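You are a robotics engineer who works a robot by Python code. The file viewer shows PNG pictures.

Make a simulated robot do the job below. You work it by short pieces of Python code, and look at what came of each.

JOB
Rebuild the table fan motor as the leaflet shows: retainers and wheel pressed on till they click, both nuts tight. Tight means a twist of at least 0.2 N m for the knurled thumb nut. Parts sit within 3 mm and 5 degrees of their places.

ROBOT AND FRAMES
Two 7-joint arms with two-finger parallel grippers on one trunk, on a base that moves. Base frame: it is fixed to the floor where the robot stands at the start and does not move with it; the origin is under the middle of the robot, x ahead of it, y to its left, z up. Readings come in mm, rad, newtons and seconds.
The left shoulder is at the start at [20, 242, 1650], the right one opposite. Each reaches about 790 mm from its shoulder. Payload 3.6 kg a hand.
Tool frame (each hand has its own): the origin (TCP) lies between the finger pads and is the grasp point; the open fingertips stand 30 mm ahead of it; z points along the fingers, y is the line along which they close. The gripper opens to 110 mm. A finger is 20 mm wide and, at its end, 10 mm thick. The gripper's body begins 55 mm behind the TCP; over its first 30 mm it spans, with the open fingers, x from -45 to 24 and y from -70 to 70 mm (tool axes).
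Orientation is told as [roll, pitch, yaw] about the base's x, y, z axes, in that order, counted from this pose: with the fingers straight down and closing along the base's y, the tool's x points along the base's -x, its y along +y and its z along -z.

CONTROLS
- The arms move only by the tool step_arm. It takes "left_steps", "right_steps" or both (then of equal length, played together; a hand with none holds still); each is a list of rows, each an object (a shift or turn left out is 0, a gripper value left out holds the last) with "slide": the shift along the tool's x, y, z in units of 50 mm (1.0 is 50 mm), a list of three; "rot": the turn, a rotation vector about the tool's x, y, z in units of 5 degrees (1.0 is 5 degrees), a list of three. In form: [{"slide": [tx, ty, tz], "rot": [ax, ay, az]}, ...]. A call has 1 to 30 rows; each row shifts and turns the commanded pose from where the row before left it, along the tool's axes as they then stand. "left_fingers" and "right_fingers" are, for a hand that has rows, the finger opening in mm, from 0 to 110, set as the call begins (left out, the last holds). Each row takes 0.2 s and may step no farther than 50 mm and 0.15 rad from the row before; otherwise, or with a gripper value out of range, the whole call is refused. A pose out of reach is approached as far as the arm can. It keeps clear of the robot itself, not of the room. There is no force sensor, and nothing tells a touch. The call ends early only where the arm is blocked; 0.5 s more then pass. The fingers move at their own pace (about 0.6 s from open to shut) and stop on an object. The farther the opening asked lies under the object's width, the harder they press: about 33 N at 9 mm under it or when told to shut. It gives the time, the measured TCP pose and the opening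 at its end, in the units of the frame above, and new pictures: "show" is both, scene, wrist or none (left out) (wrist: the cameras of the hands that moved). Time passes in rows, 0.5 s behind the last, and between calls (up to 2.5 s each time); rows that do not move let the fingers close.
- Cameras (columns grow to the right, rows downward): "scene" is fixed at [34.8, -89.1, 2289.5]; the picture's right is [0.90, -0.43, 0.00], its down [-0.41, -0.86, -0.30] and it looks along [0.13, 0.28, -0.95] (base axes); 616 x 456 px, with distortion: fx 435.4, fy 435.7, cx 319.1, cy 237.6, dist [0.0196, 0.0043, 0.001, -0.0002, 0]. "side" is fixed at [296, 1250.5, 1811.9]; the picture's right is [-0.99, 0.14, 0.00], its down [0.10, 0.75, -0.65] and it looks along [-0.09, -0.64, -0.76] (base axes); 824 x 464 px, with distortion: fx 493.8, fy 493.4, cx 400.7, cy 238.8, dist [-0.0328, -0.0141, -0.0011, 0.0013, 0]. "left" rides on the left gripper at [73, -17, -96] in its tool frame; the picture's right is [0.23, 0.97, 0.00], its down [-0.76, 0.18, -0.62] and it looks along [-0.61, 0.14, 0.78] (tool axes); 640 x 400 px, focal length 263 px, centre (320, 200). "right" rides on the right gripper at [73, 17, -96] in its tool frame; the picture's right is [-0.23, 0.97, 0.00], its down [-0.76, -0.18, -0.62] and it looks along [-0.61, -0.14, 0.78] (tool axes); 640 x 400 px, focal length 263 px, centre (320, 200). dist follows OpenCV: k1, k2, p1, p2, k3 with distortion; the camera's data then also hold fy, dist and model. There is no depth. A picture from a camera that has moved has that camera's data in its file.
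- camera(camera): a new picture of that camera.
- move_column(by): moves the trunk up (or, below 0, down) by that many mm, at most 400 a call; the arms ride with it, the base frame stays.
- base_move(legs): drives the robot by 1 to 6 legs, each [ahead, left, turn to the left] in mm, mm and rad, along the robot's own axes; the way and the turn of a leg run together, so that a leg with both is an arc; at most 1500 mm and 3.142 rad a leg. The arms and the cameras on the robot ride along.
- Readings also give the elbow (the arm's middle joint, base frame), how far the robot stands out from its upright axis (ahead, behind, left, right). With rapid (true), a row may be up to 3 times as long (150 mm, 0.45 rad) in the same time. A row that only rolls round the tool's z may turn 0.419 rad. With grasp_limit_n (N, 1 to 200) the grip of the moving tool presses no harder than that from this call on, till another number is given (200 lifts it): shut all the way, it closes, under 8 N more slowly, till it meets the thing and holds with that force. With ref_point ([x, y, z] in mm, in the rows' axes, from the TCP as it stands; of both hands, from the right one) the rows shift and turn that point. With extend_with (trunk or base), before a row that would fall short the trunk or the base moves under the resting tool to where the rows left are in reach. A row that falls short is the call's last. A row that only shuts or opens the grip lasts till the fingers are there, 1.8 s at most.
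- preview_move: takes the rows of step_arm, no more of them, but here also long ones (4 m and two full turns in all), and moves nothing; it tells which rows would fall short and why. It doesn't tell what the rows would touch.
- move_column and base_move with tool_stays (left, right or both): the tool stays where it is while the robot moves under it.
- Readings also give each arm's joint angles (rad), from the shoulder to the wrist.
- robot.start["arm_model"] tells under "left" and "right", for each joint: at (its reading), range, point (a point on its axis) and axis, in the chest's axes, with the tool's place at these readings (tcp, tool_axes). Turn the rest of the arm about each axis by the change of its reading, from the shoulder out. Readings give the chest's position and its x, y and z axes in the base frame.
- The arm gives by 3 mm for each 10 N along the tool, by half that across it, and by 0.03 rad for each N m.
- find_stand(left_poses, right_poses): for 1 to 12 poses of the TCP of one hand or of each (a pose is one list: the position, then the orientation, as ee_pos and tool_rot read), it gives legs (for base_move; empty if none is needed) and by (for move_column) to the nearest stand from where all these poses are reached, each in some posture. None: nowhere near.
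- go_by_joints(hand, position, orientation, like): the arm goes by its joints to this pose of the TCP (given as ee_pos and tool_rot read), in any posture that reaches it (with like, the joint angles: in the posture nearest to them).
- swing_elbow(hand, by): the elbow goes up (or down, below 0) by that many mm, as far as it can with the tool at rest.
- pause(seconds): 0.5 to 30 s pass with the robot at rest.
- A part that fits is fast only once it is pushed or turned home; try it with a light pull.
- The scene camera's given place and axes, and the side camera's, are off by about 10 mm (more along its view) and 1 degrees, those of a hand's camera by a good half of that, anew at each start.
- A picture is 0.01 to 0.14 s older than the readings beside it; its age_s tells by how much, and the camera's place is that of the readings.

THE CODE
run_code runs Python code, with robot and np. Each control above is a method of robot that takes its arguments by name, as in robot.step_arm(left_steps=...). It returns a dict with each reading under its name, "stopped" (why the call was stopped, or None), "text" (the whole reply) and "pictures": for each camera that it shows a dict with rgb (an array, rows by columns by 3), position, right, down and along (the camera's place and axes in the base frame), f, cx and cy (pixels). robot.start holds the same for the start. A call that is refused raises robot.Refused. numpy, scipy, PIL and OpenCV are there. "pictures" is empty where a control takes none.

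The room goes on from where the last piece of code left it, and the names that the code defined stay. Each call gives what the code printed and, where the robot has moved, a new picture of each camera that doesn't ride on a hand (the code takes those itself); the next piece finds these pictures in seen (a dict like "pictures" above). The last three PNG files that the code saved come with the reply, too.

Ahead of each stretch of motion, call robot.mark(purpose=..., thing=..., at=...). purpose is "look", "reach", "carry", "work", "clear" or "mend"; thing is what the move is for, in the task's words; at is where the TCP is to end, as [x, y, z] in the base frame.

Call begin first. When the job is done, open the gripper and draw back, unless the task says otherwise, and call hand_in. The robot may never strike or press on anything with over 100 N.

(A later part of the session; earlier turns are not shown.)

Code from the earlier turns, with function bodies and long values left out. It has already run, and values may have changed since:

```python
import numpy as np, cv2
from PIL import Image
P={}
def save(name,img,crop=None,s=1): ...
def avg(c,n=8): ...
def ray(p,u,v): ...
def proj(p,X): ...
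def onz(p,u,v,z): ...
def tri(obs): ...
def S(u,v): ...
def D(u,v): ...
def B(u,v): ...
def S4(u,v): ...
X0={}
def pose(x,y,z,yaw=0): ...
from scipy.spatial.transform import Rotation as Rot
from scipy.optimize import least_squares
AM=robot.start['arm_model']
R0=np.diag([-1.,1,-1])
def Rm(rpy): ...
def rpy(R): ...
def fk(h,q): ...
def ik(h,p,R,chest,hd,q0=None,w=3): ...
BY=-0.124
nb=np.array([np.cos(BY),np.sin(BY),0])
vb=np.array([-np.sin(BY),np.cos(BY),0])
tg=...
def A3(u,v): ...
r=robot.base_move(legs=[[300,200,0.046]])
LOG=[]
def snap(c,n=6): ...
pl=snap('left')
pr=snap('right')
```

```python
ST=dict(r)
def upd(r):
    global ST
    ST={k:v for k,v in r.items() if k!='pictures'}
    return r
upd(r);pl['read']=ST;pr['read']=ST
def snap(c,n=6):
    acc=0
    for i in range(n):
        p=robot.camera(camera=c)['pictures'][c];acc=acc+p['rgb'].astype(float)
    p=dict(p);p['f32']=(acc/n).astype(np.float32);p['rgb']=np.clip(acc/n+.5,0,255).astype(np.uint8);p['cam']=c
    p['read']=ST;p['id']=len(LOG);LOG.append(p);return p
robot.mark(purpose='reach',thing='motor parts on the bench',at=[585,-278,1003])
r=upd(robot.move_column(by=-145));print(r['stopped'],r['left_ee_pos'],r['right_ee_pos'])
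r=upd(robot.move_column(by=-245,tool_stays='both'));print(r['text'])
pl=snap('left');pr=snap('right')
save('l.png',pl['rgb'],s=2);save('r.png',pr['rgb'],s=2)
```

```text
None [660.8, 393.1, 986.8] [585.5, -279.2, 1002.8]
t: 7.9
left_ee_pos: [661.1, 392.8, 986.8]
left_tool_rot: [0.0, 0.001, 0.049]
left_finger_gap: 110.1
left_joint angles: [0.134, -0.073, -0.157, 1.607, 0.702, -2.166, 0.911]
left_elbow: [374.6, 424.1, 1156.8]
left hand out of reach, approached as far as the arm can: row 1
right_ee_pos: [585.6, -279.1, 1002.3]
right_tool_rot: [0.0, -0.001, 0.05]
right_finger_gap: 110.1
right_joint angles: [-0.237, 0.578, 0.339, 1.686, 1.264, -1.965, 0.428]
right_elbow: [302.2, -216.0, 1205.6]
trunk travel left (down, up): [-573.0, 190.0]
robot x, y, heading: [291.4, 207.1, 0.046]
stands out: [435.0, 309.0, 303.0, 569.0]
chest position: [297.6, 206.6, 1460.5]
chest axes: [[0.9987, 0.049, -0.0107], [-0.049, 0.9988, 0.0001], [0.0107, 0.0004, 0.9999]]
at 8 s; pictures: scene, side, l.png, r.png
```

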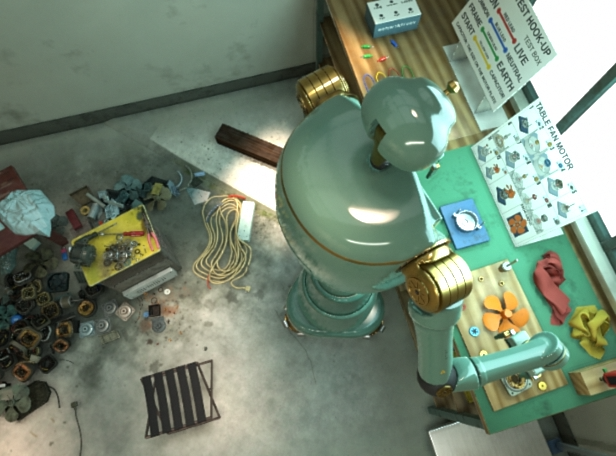

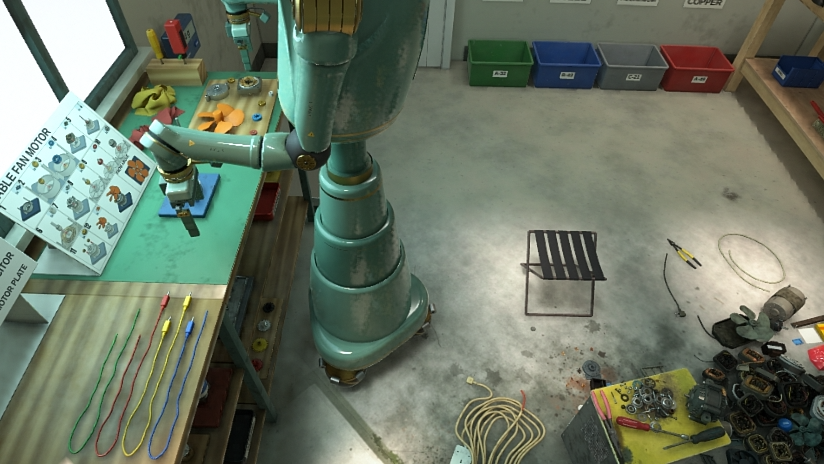

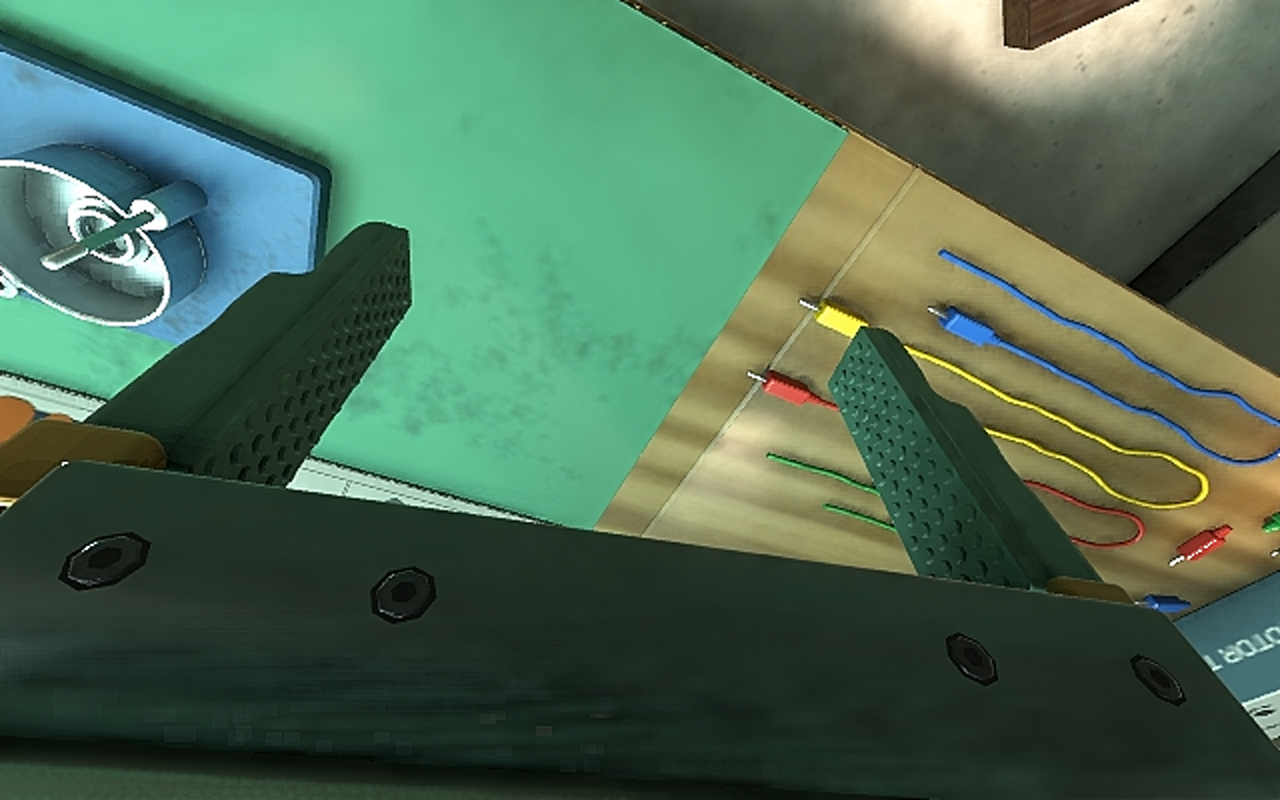

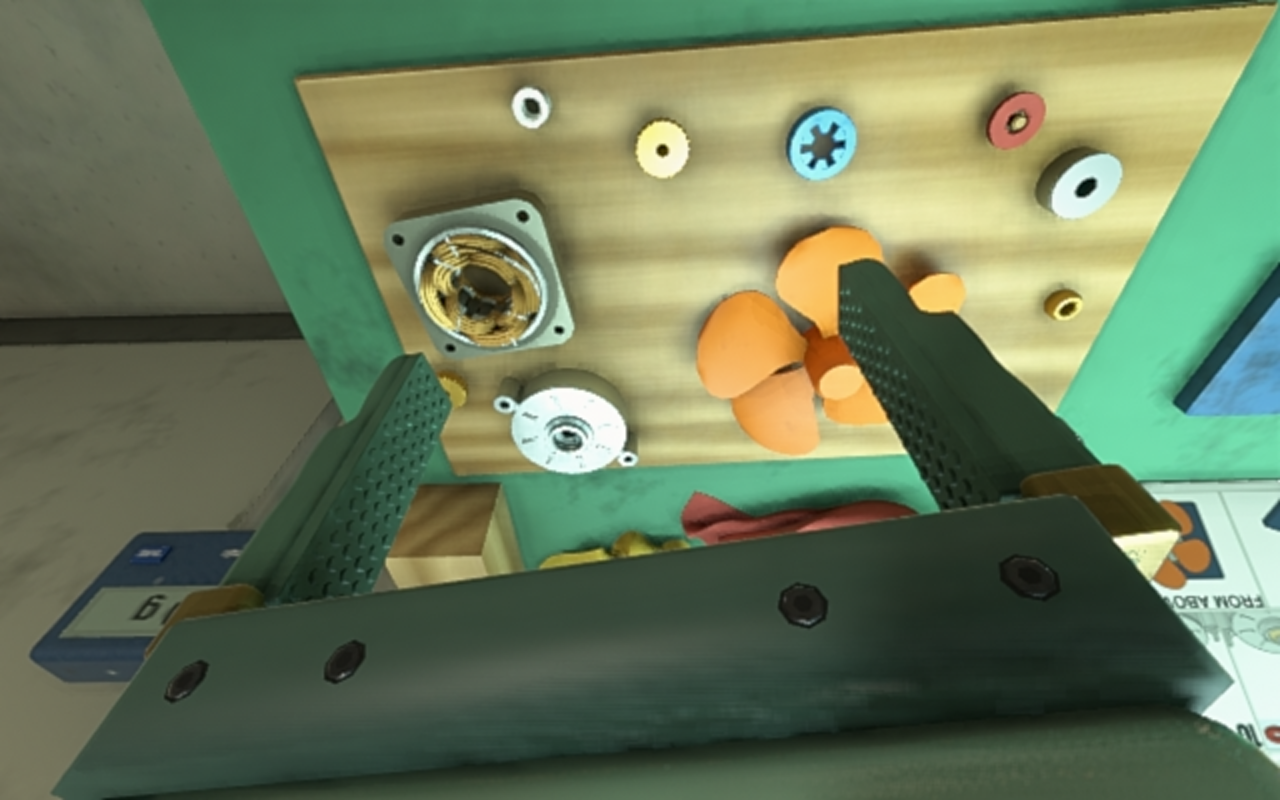

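```python
from scipy.spatial.transform import Slerp
CMD={}
def sync(h): CMD[h]=(np.array(ST[h+'_ee_pos'],float),Rm(ST[h+'_tool_rot']))
sync('left');sync('right')
def rows_from(poses,p,R):
    rows=[]
    for q,Q in poses:
        rows.append({'slide':(R.T@(q-p)/50).tolist(),'rot':(Rot.from_matrix(R.T@Q).as_rotvec()/np.radians(5)).tolist()});p,R=q,Q
    return rows
def line(p,R,q,Q,step=45,astep=.14,n=None):
    q=np.array(q,float);rv=Rot.from_matrix(R.T@Q).as_rotvec()
    n=n or max(1,int(np.ceil(max(np.linalg.norm(q-p)/step,np.linalg.norm(rv)/astep)-1e-9)))
    return [(p+(q-p)*i/n,R@Rot.from_rotvec(rv*i/n).as_matrix()) for i in range(1,n+1)]
def prev(h,wps):
    p,R=CMD[h];poses=[]
    for q,Q in wps: poses+=line(p,R,q,Q,n=1);p,R=poses[-1]
    return robot.preview_move(**{h+'_steps':rows_from(poses,*CMD[h])})['text']
for n,o in {'TL':[B(553,50),D(-150,770)],'TR':[B(950,848),D(352,152)]}.items(): print(n,tri(o))
Rl=CMD['left'][1]
for dz in (30,100,200): print(dz,prev('left',[(CMD['left'][0]+[0,0,dz],Rl)]))
for dz in (100,200): print(dz,prev('right',[(CMD['right'][0]+[0,0,dz],CMD['right'][1])]))
```

```text
TL (array([1112.67943863,  410.74070844, 1041.5496668 ]), [25.4, 25.4])
TR (array([1006.80994087,  -12.50961034, 1069.91714183]), [20.3, 20.3])
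30 every row is in reach
100 every row is in reach
200 every row is in reach
100 every row is in reach
200 every row is in reach
at 8 s; pictures: scene, side
```

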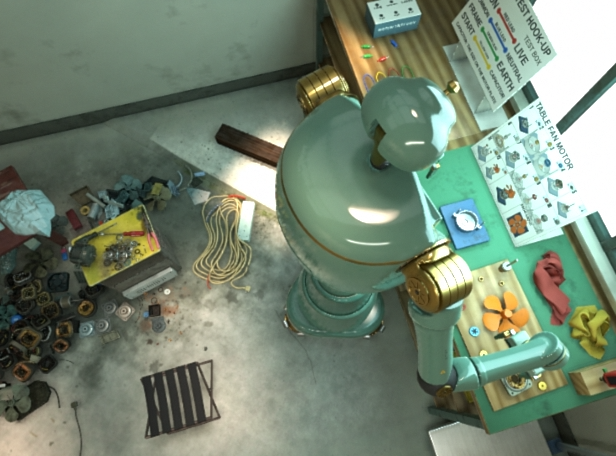

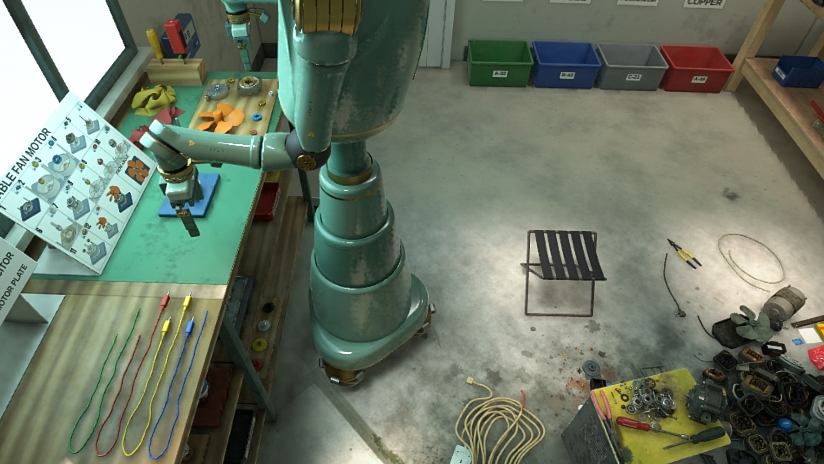

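```python
def camT(p,h,pos,R):
    C=np.stack([p['right'],p['down'],p['along']],1)
    return R.T@(p['position']-pos),R.T@C
NOM={}
for h in('left','right'):
    t,C=camT(LOG[2 if h=='left' else 3],h,np.array(ST[h+'_ee_pos']),Rm(ST[h+'_tool_rot']));print(h,t.round(2),C.round(4).tolist())
    u,s,vt=np.linalg.svd(C);NOM[h]=(np.array([73,-17 if h=='left' else 17,-96.]),u@vt)
def vcam(h,pos,R):
    t,C=NOM[h];Cw=R@C
    return dict(position=pos+R@t,right=Cw[:,0],down=Cw[:,1],along=Cw[:,2],f=263.1,cx=320.,cy=200.)
# leaflet corners from the left camera too
pl0=LOG[0]
print(onz(pl0,587/2,413/2,812),onz(pl0,102/2,252/2,812))
LB=np.array([925,425,812.]);RB=np.array([858,14,812.]);es=(RB-LB)/np.linalg.norm(RB-LB);nh=np.array([-es[1],es[0],0]);et=nh*.5+np.array([0,0,.866])
def Rz(a): return Rot.from_euler('z',a).as_matrix()
def Ry(a): return Rot.from_euler('y',a).as_matrix()
def Rx(a): return Rot.from_euler('x',a).as_matrix()
def simview(pos,R):
    c=vcam('left',pos,R);im=LOG[2]['rgb'].copy()
    for s in np.linspace(10,410,6): cv2.polylines(im,[proj(c,np.array([LB+es*s+et*t for t in(5,260)])).astype(np.int32)],0,(255,0,0),1)
    for t in (5,90,175,260): cv2.polylines(im,[proj(c,np.array([LB+es*s+et*t for s in(10,410)])).astype(np.int32)],0,(255,0,0),1)
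    return im
ims=[]
for pos,yaw,pit in [((800,330,1040),-.3,30),((830,300,1040),-.35,30),((850,270,1040),-.35,28),((770,350,1030),-.4,35)]:
    R=Rz(yaw)@Ry(-np.radians(pit))@R0;pos=np.array(pos,float)
    ims.append(simview(pos,R));print(prev('left',[(pos,R)]))
save('a.png',np.vstack([np.hstack(ims[:2]),np.hstack(ims[2:])]))
```

```text
left [ 73.34 -17.53 -93.83] [[0.2261, -0.7612, -0.6079], [0.9741, 0.1775, 0.14], [0.0013, -0.6239, 0.7816]]
right [ 72.8   17.87 -96.67] [[-0.2296, -0.7609, -0.6069], [0.9732, -0.179, -0.1439], [0.0007, -0.6236, 0.7817]]
[938.52362056 415.37697589 812.        ] [879.14722338  -4.25125496 812.        ]
every row is in reach
every row is in reach
every row is in reach
every row is in reach
at 8 s; pictures: scene, side, a.png
```

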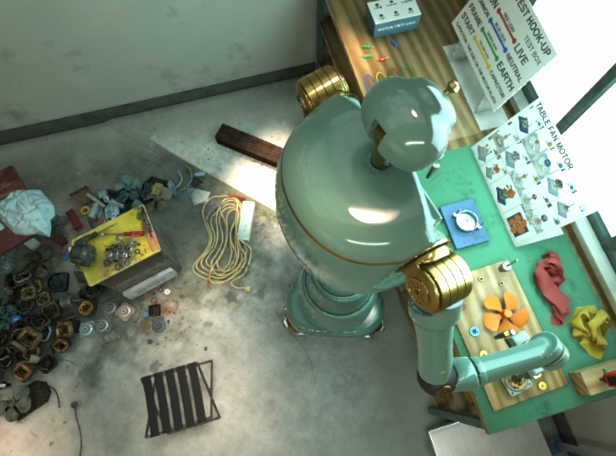

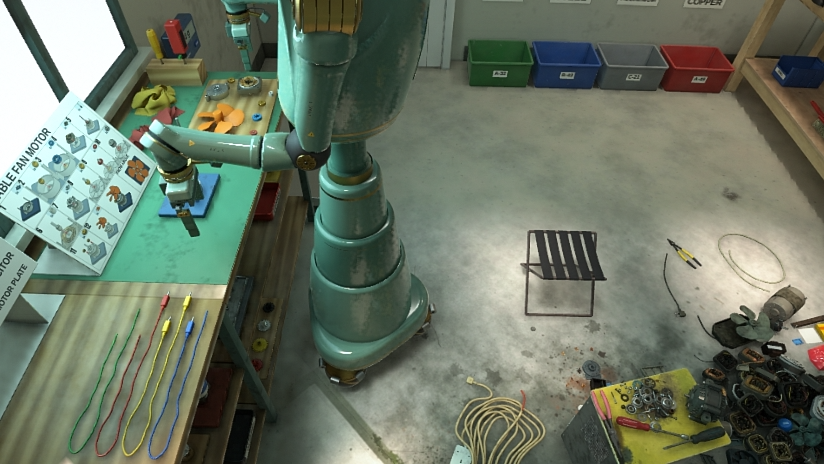

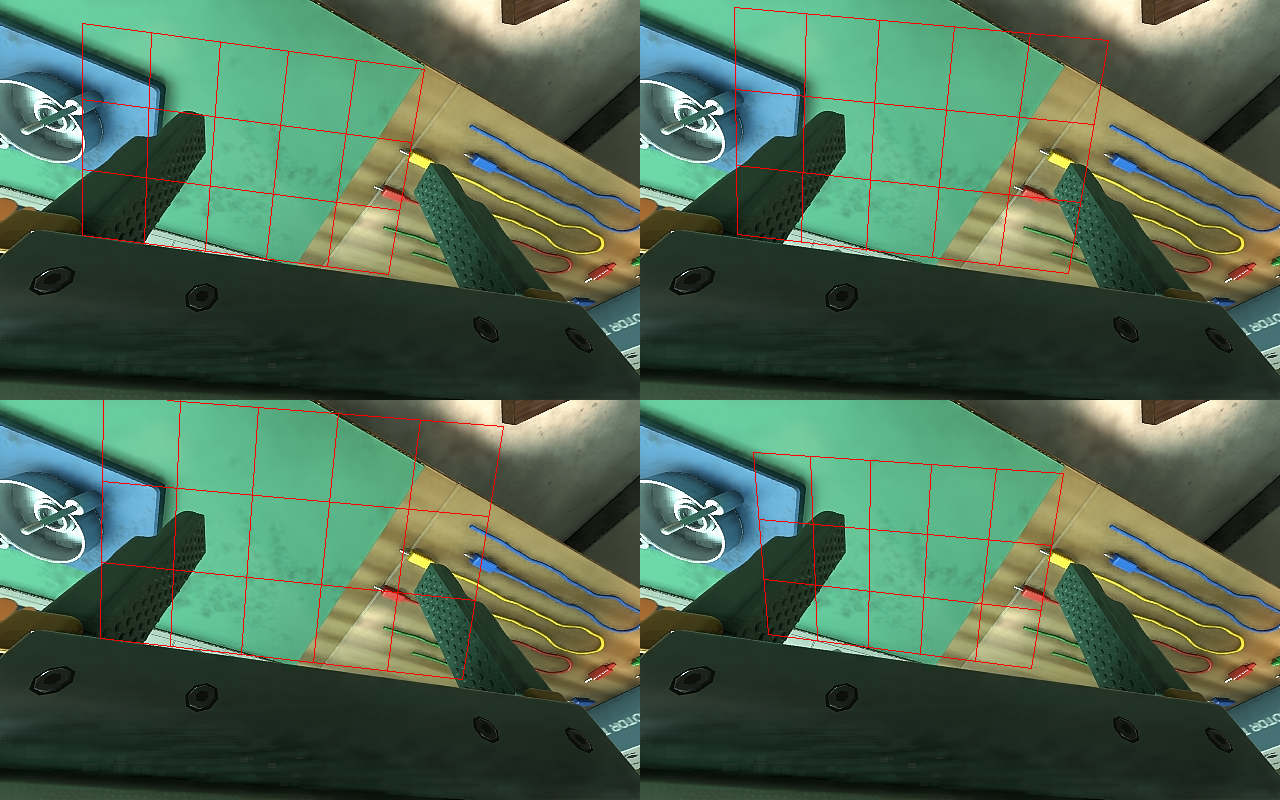

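```python
def path(h,wps,step=42,astep=.13,blend=0,ease=True,start=None):
    """smooth path through waypoints [(p,R)], corners rounded by blend mm"""
    p,R=start or CMD[h];pts=[(p,R)]+[(np.array(q,float),Q) for q,Q in wps]
    dense=[pts[0]]
    for (a,A),(b,Bm) in zip(pts[:-1],pts[1:]): dense+=line(a,A,b,Bm,step=1,astep=astep/step)
    Pp=np.array([d[0] for d in dense]);Q=Rot.from_matrix([d[1] for d in dense]);rv=Q.as_quat()
    for i in range(1,len(rv)):
        if rv[i]@rv[i-1]<0: rv[i]*=-1
    if blend:
        n=len(Pp);P2=Pp.copy();r2=rv.copy()
        for i in range(n):
            w=int(min(blend,i,n-1-i));P2[i]=Pp[i-w:i+w+1].mean(0);r2[i]=rv[i-w:i+w+1].mean(0)
        Pp,rv=P2,r2
    Q=Rot.from_quat(rv)
    ds=np.maximum(np.linalg.norm(np.diff(Pp,axis=0),axis=1)/step,(Q[:-1].inv()*Q[1:]).magnitude()/astep)+1e-9
    s=np.r_[0,np.cumsum(ds)];L=s[-1]
    if ease and L>1:
        k=int(np.ceil(L-1+1e-6));w=np.r_[.5,np.ones(max(k,0)),.5] if L>1.5 else np.ones(2)
        if L>3: w=np.r_[.55,np.ones(int(np.ceil(L-1.45))),.65,.25]
    else: w=np.ones(max(1,int(np.ceil(L-1e-6))))
    ss=np.cumsum(w)/w.sum()*L;ss[-1]=L;sl=Slerp(s,Q)
    return [(np.array([np.interp(x,s,Pp[:,j]) for j in range(3)]),sl(x).as_matrix()) for x in ss]
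def run(h,poses,fingers=None,quiet=False,**kw):
    for i in range(0,len(poses),30):
        ch=poses[i:i+30];a={h+'_steps':rows_from(ch,*CMD[h])}
        if fingers is not None and i==0: a[h+'_fingers']=float(fingers)
        r=upd(robot.step_arm(**a,**kw));CMD[h]=ch[-1]
        e=np.array(r[h+'_ee_pos'])-CMD[h][0];er=Rot.from_matrix(Rm(r[h+'_tool_rot'])@CMD[h][1].T).as_rotvec()
        extra=[l for l in r['text'].split('\n') if any(w in l for w in('reach','block','stop','short','back'))]
        if not quiet or extra or r['stopped']: print('t',r['t'],'pos',r[h+'_ee_pos'],'err',e.round(1),er.round(4),'gap',r[h+'_finger_gap'],'q',r[h+'_joint angles'],'chest',r['chest position'],r['stopped'],extra)
        if r['stopped'] or extra: raise RuntimeError('short: '+r['text'])
    return r
def pv(h,poses): return robot.preview_move(**{h+'_steps':rows_from(poses[:30],*CMD[h])})['text']
tgt=np.array([850,275,1035.]);R=Rz(-.47)@Ry(-np.radians(29))@R0
ps=path('left',[(tgt,R)]);print(pv('left',ps))
robot.mark(purpose='look',thing='leaflet',at=tgt.tolist())
run('left',ps)
pl=snap('left',10);print(pl['position'],vcam('left',*CMD['left'])['position'])
save('l.png',pl['rgb'][::-1,::-1].copy(),(60,100,600,400),3)
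```

```text
every row is in reach
t 10.0 pos [850.5, 275.7, 1033.4] err [ 0.5  0.7 -1.6] [0.002  0.0059 0.0015] gap 110.1 q [0.595, -0.066, -0.485, 1.063, 0.613, -1.316, 0.3] chest [297.7, 206.5, 1460.5] None []
[ 744.5  309.1 1082.5] [ 743.88163512  309.83698612 1083.57238961]
at 10 s; pictures: scene, side, l.png
```

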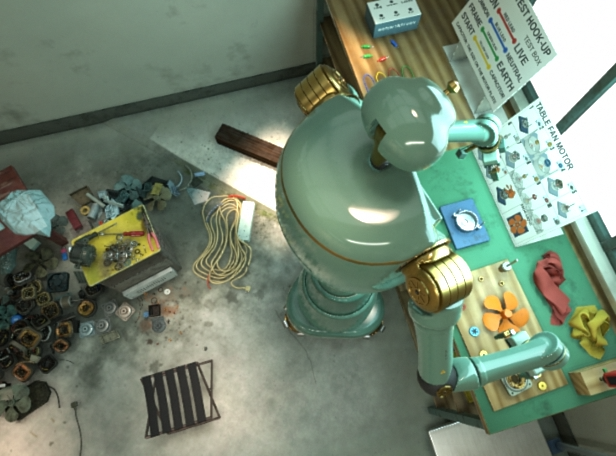

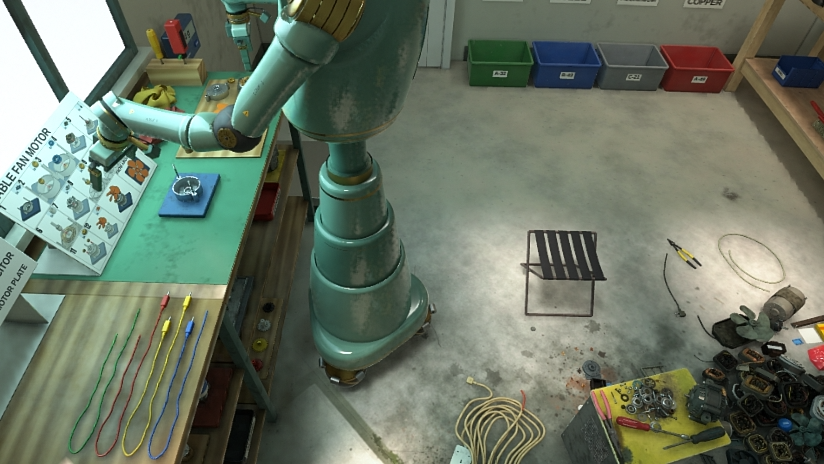

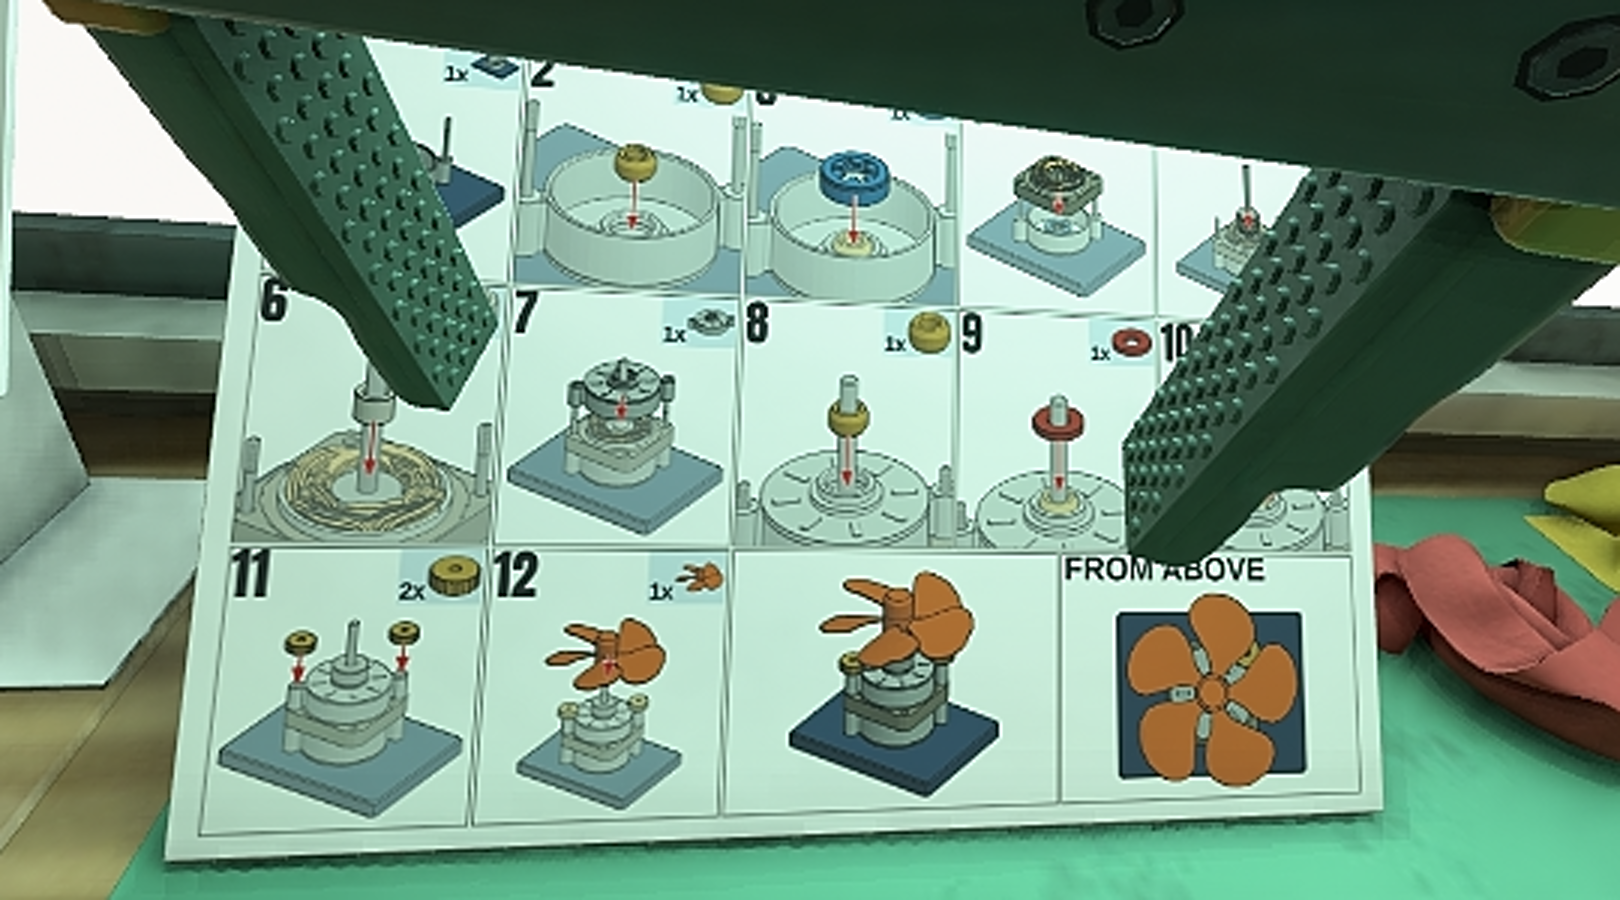

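```python
LF=pl
im=pl['rgb'][::-1,::-1].copy()
save('a.png',im,(225,110,485,210),6)
save('b.png',im,(130,190,320,290),8)
save('c.png',im,(300,190,520,290),7)
```

```text
at 10 s; pictures: a.png, b.png, c.png
```

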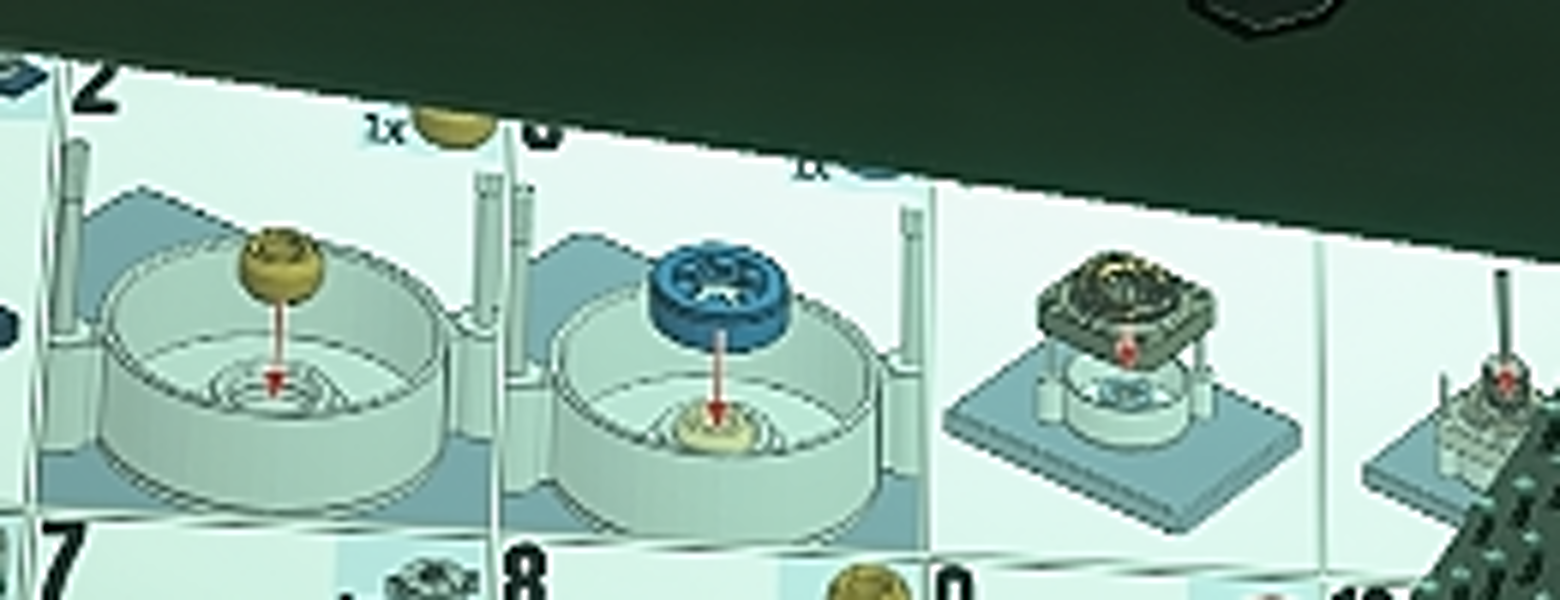

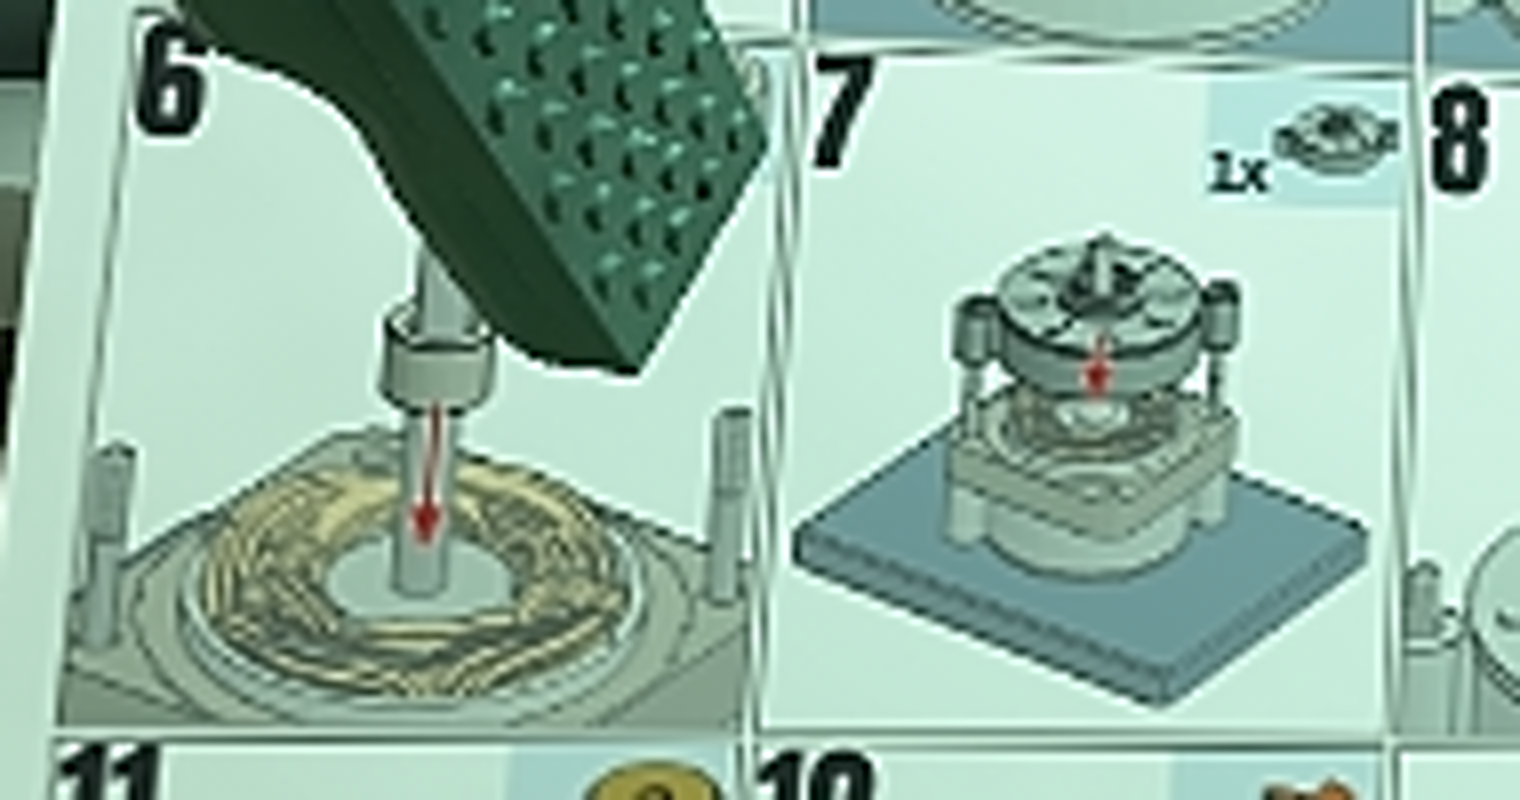

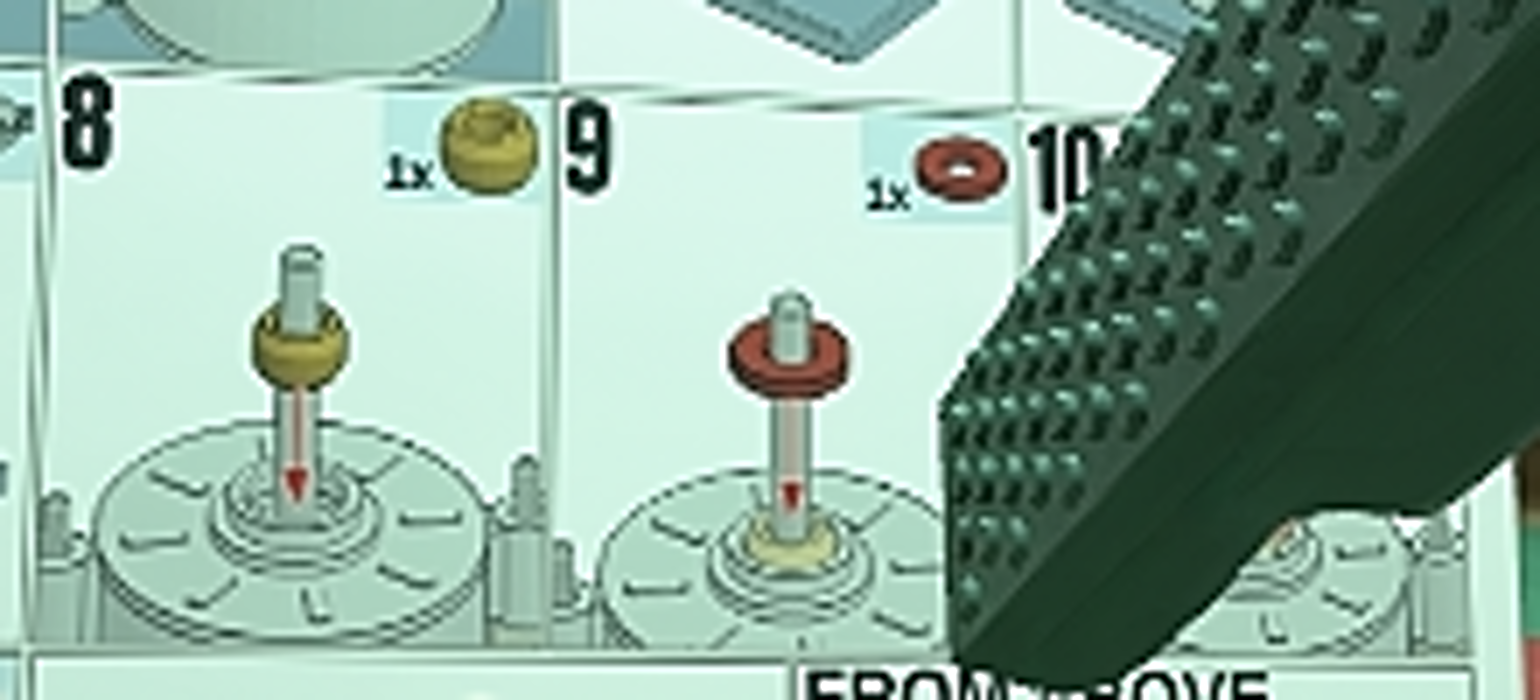

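```python
robot.mark(purpose='reach',thing='rear bush',at=[585,-279,1002])
r=upd(robot.move_column(by=-160,tool_stays='both'));print(r['text'])
pl=snap('left');pr=snap('right')
print(pl['position'],pr['position'],LOG[3]['position'])
```

```text
t: 13.1
left_ee_pos: [850.5, 276.2, 1033.5]
left_tool_rot: [-0.001, -0.502, -0.466]
left_finger_gap: 110.1
left_joint angles: [0.682, -0.148, -0.335, 1.538, 0.833, -2.047, 0.6]
left_elbow: [526.9, 404.9, 1062.6]
right_ee_pos: [585.8, -279.2, 1003.0]
right_tool_rot: [0.0, -0.001, 0.05]
right_finger_gap: 110.1
right_joint angles: [-0.428, 0.93, 0.59, 2.077, 1.92, -2.309, 0.948]
right_elbow: [299.3, -293.8, 1137.8]
trunk travel left (down, up): [-413.0, 350.0]
robot x, y, heading: [291.4, 207.1, 0.046]
stands out: [610.0, 309.0, 303.0, 577.0]
chest position: [318.8, 207.2, 1297.7]
chest axes: [[0.9966, 0.0489, -0.0662], [-0.049, 0.9988, 0.0003], [0.0661, 0.0029, 0.9978]]
[ 744.5  309.6 1082.6] [ 511.4 -264.2 1100.1] [ 511.9 -264.9 1098.9]
at 13 s; pictures: scene, side
```

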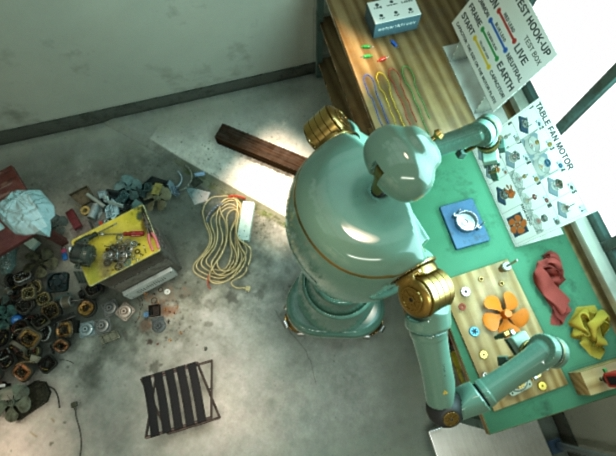

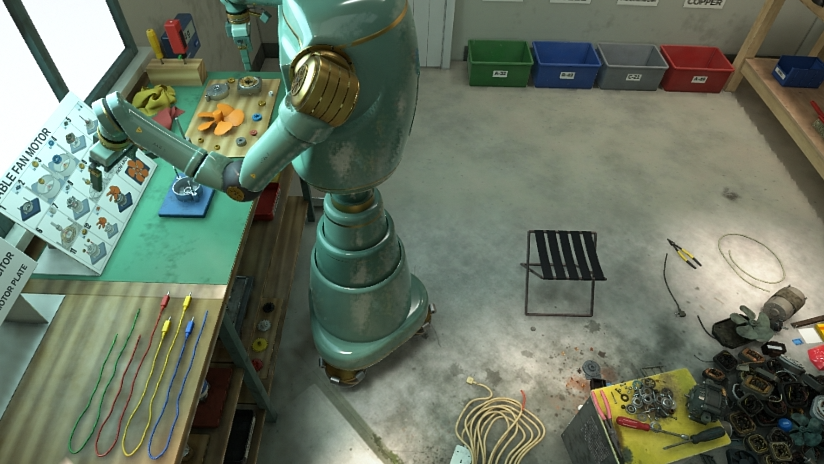

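```python
# exact nominal mounts
def mount(h):
    s=1 if h=='left' else -1
    a=np.arctan2(17,73);r=np.array([s*np.sin(a),np.cos(a),0]);out=np.array([np.cos(a),-s*np.sin(a),0])
    b=np.arcsin(0.6228);al=-out*np.sin(b)+np.array([0,0,np.cos(b)]);dn=np.cross(al,r)
    return np.array([73,-17*s,-96.]),np.stack([r,dn,al],1)
for h in('left','right'):
    print(mount(h)[1].round(4).tolist(),(Rot.from_matrix(mount(h)[1].T@NOM[h][1]).as_rotvec()).round(4))
for p in [P['left'],P['right']]+LOG:
    h=p.get('cam') or ('left' if p is P['left'] else 'right');rd=p.get('read',robot.start)
    t,C=camT(p,h,np.array(rd[h+'_ee_pos']),Rm(rd[h+'_tool_rot']));print(h,t.round(1),Rot.from_matrix(mount(h)[1].T@C).as_rotvec().round(4))
for h in('left','right'): NOM[h]=mount(h)
def zoom(p,box,s,pts=None,name=None,gamma=1,polys=None,grid=True):
    im=p['f32'] if 'f32' in p else p['rgb'].astype(np.float32)
    x0,y0,x1,y1=[int(b) for b in box]
    pad=200;imp=np.pad(im,((pad,pad),(pad,pad),(0,0)))
    c=cv2.resize(imp[y0+pad:y1+pad,x0+pad:x1+pad],None,fx=s,fy=s,interpolation=cv2.INTER_CUBIC)
    c=np.ascontiguousarray((255*np.clip(c/255,0,1)**gamma).astype(np.uint8))
    T=lambda q:(np.array(q)-[x0,y0]+.5)*s-.5
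    if grid:
        st=5 if s>=12 else 10 if s>=5 else 20
        for x in range(-(-x0//st)*st,x1,st):
            X=int(round(T((x,0))[0]));cv2.line(c,(X,0),(X,8),(255,0,255),1);cv2.putText(c,str(x),(X-12,20),0,.4,(255,0,255),1)
        for y in range(-(-y0//st)*st,y1,st):
            Y=int(round(T((0,y))[1]));cv2.line(c,(0,Y),(8,Y),(255,0,255),1);cv2.putText(c,str(y),(10,Y+4),0,.4,(255,0,255),1)
    if pts is not None:
        for q in np.atleast_2d(pts): cv2.drawMarker(c,tuple(np.round(T(q)).astype(int).tolist()),(255,0,0),cv2.MARKER_CROSS,9,1)
    for pl_ in polys or []:
        for q in pl_: cv2.circle(c,tuple(np.round(T(q)*16).astype(int).tolist()),14,(255,0,0),-1,cv2.LINE_AA,4)
    if name: Image.fromarray(c).save(name)
    return c
def sv(name,ims,cols=None):
    cols=cols or len(ims);H=max(i.shape[0] for i in ims);W=max(i.shape[1] for i in ims)
    ims=[np.pad(i,((0,H-i.shape[0]+2),(0,W-i.shape[1]+2),(0,0))) for i in ims]
    while len(ims)%cols: ims.append(ims[0]*0)
    Image.fromarray(np.vstack([np.hstack(ims[i:i+cols]) for i in range(0,len(ims),cols)])).save(name)
for h,p,nm in(('left',LOG[0],'a.png'),('right',LOG[1],'b.png')):
    c=vcam(h,np.zeros(3),np.eye(3));ims=[]
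    for y in(-55,55):
        q=proj(c,np.array([[10,y,30],[-10,y,30],[10,y+np.sign(y)*10,30],[10,y,0],[-10,y,0.]]));print(h,q.round(1).tolist())
        m=q[0]*.5+q[3]*.5;ims.append(zoom(p,(m[0]-45,m[1]-45,m[0]+45,m[1]+55),8,q,gamma=.7))
    sv(nm,ims)
```

```text
[[0.2268, -0.762, -0.6066], [0.9739, 0.1775, 0.1413], [0.0, -0.6228, 0.7824]] [-0.0013 -0.0015 -0.0002]
[[-0.2268, -0.762, -0.6066], [0.9739, -0.1775, -0.1413], [0.0, -0.6228, 0.7824]] [-0.0011 -0.0024  0.0018]
left [ 73.6 -18.2 -95.4] [-0.0008  0.0022 -0.0011]
right [ 72.2  17.6 -95.7] [-0.0016  0.0004 -0.001 ]
left [ 72.2 -18.  -96.3] [-0.0011 -0.     -0.0002]
right [ 72.   17.8 -96.5] [ 0.0011 -0.0015 -0.0019]
left [ 73.3 -17.5 -93.8] [-0.0013 -0.0015 -0.0002]
right [ 72.8  17.9 -96.7] [-0.0011 -0.0024  0.0018]
left [ 72.7 -18.1 -95.6] [-0.002   0.001  -0.0014]
left [ 72.5 -17.9 -95.8] [-0.0001  0.0001 -0.0015]
right [ 73.5  18.7 -97.2] [ 0.0006 -0.0022  0.0028]
left [[217.3, 125.5], [217.7, 159.7], [196.5, 121.1], [195.0, 154.8], [197.7, 192.8]]
left [[420.0, 168.3], [404.8, 195.9], [436.3, 171.8], [439.0, 202.1], [419.5, 231.5]]
right [[220.0, 168.3], [235.2, 195.9], [203.7, 171.8], [201.0, 202.1], [220.5, 231.5]]
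right [[422.7, 125.5], [422.3, 159.7], [443.5, 121.1], [445.0, 154.8], [442.3, 192.8]]
at 13 s; pictures: a.png, b.png
```

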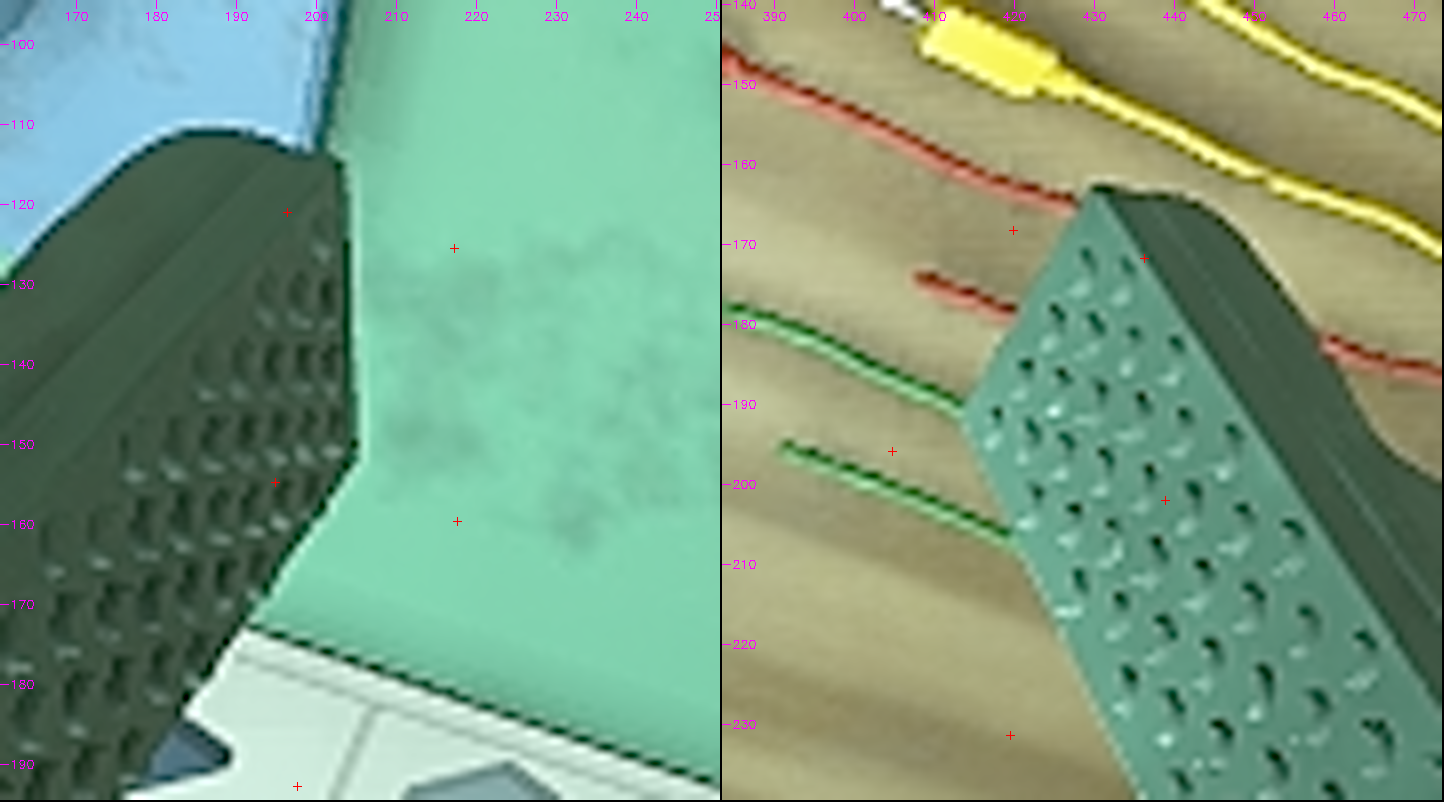

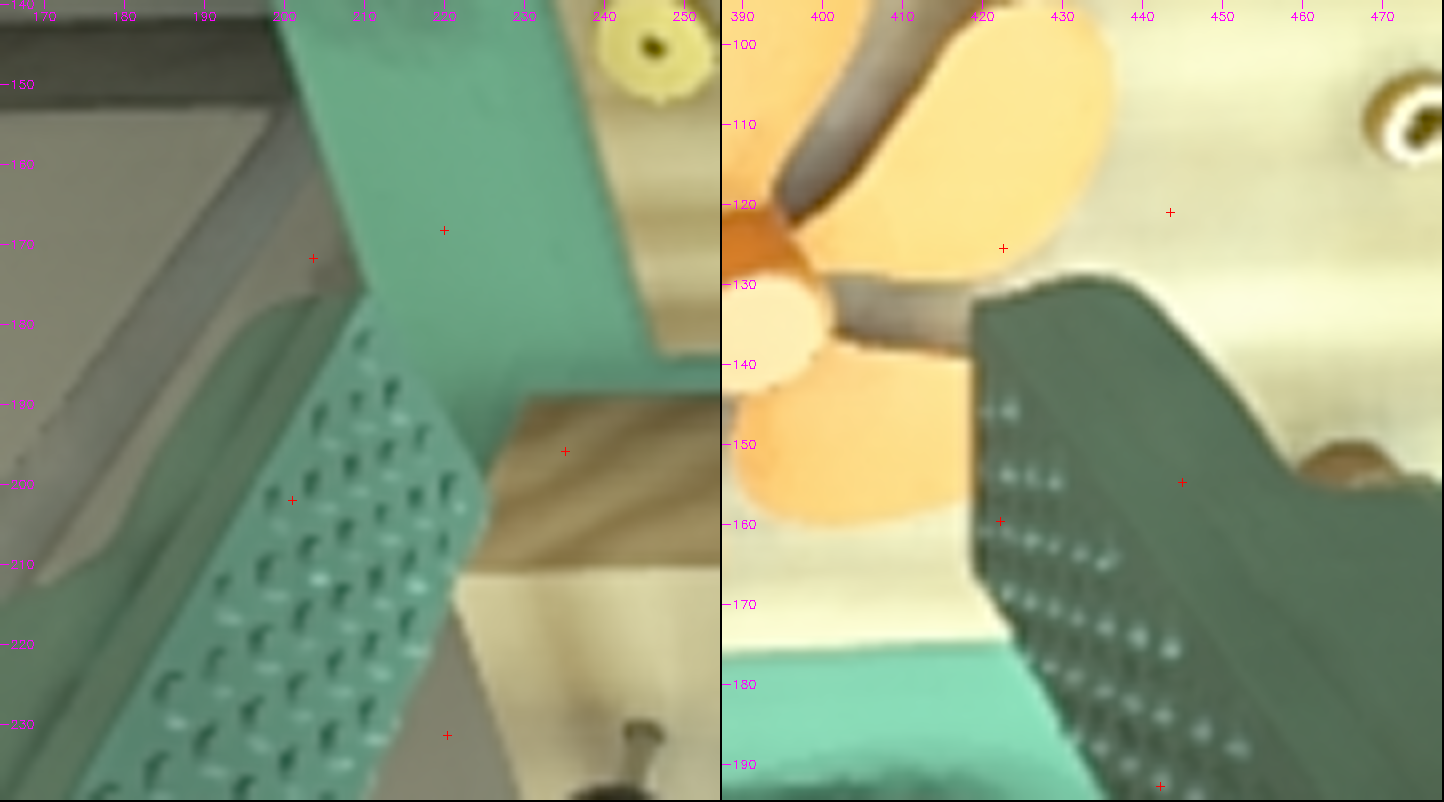

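```python
from scipy.ndimage import map_coordinates,gaussian_filter
F=263.1
MT={h:np.zeros(6) for h in('left','right')}
def mnt(h,m=None):
    m=MT[h] if m is None else m;t,C=NOM[h];return t+m[:3],C@Rot.from_rotvec(m[3:]).as_matrix()
def toolpose0(p):
    h=p['cam'];t,C=NOM[h];Cw=np.stack([p['right'],p['down'],p['along']],1);u,s,vt=np.linalg.svd(Cw);R1=u@vt@C.T;p1=p['position']-R1@t
    rd=p['read'];R2=Rm(rd[h+'_tool_rot']);p2=np.array(rd[h+'_ee_pos'])
    return (p1+p2)/2,Rot.from_matrix([R1,R2]).mean().as_matrix()
for h in('left','right'):
    p=P[h];p['cam']=h;p['read']=robot.start;p['id']=len(LOG);p['f32']=p['rgb'].astype(np.float32);LOG.append(p)
def tp(p,d=None):
    if 'T0' not in p: p['T0']=toolpose0(p);p['d']=np.zeros(6)
    d=p['d'] if d is None else d
    return p['T0'][0]+d[:3],Rot.from_rotvec(d[3:]).as_matrix()@p['T0'][1]
def cam(p,tool=False,m=None,d=None):
    t,C=mnt(p['cam'],m)
    if tool: return t,C
    q,R=tp(p,d);return q+R@t,R@C
def pj(c,X):
    v=(np.atleast_2d(X)-c[0])@c[1];return v[:,:2]/v[:,2:]*F+[C0[0],C0[1]]
C0=np.array([319.5,199.5])
def rays(c,uv):
    uv=np.atleast_2d(uv).astype(float);d=np.c_[(uv-C0)/F,np.ones(len(uv))]@c[1].T;return d/np.linalg.norm(d,axis=1)[:,None]
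def hit(c,uv,val,ax=2):
    d=rays(c,uv);return c[0]+d*((val-c[0][ax])/d[:,ax])[:,None]
def trih(obs):
    A=0;b=0
    for p,uv in obs:
        c=cam(p);d=rays(c,uv)[0];M=np.eye(3)-np.outer(d,d);A=A+M;b=b+M@c[0]
    X=np.linalg.solve(A,b);return X,np.array([pj(cam(p),X)[0]-uv for p,uv in obs]).round(2).tolist()
# finger corners (x=+10 / -10 at the tip) and points on the long pad edges
FC={'left':[((10,-55,30),(203.2,114.2)),((-10,-55,30),(205.6,151.3)),((10,55,30),(430.2,162.5)),((-10,55,30),(413.5,191.8))],
    'right':[((10,-55,30),(210.2,175.8)),((-10,-55,30),(226.2,202.0)),((10,55,30),(418.9,132.2)),((-10,55,30),(418.9,166.0))]}
for h in FC:
    def f(m): return np.r_[np.concatenate([pj(mnt(h,m),np.array(X,float))[0]-uv for X,uv in FC[h]])/.5,m[:3]/6,m[3:]/.01]
    s=least_squares(f,np.zeros(6));MT[h]=s.x;print(h,s.x.round(4),s.fun.round(2))
for i,p in enumerate(LOG): print(i,p['cam'],tp(p)[0].round(1))
sv('a.png',[zoom(LOG[1],(190,0,640,200),3)]);sv('b.png',[zoom(LOG[6],(130,0,640,250),3)]);sv('c.png',[zoom(LOG[0],(0,0,220,140),5),zoom(LOG[2],(0,10,220,200),5)],1)
```

```text
left [-8.20640e+00  3.16820e+00  1.13957e+01 -1.17000e-02 -7.80000e-03
 -4.00000e-04] [ 0.68 -1.64 -0.07  1.98  0.5  -1.47 -1.29  1.42 -1.37  0.53  1.9  -1.17
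 -0.78 -0.04]
right [ 7.7740e-01  3.2600e+00  6.7342e+00 -6.4000e-03  2.4000e-03  2.0000e-04] [-0.09 -1.47  0.57  1.58  0.01 -0.77 -0.42  0.82  0.13  0.54  1.12 -0.64
  0.24  0.02]
0 left [ 662.6  393.6 1129.6]
1 right [ 585.8 -277.6 1148. ]
2 left [661.  392.5 985.8]
3 right [ 585.7 -278.8 1002.7]
4 left [ 850.5  275.2 1033.4]
5 left [ 850.5  275.7 1033.5]
6 right [ 585.5 -278.5 1003.6]
7 left [ 374.3  167.8 1129.6]
8 right [ 266.2 -499.2 1147. ]
at 13 s; pictures: a.png, b.png, c.png
```

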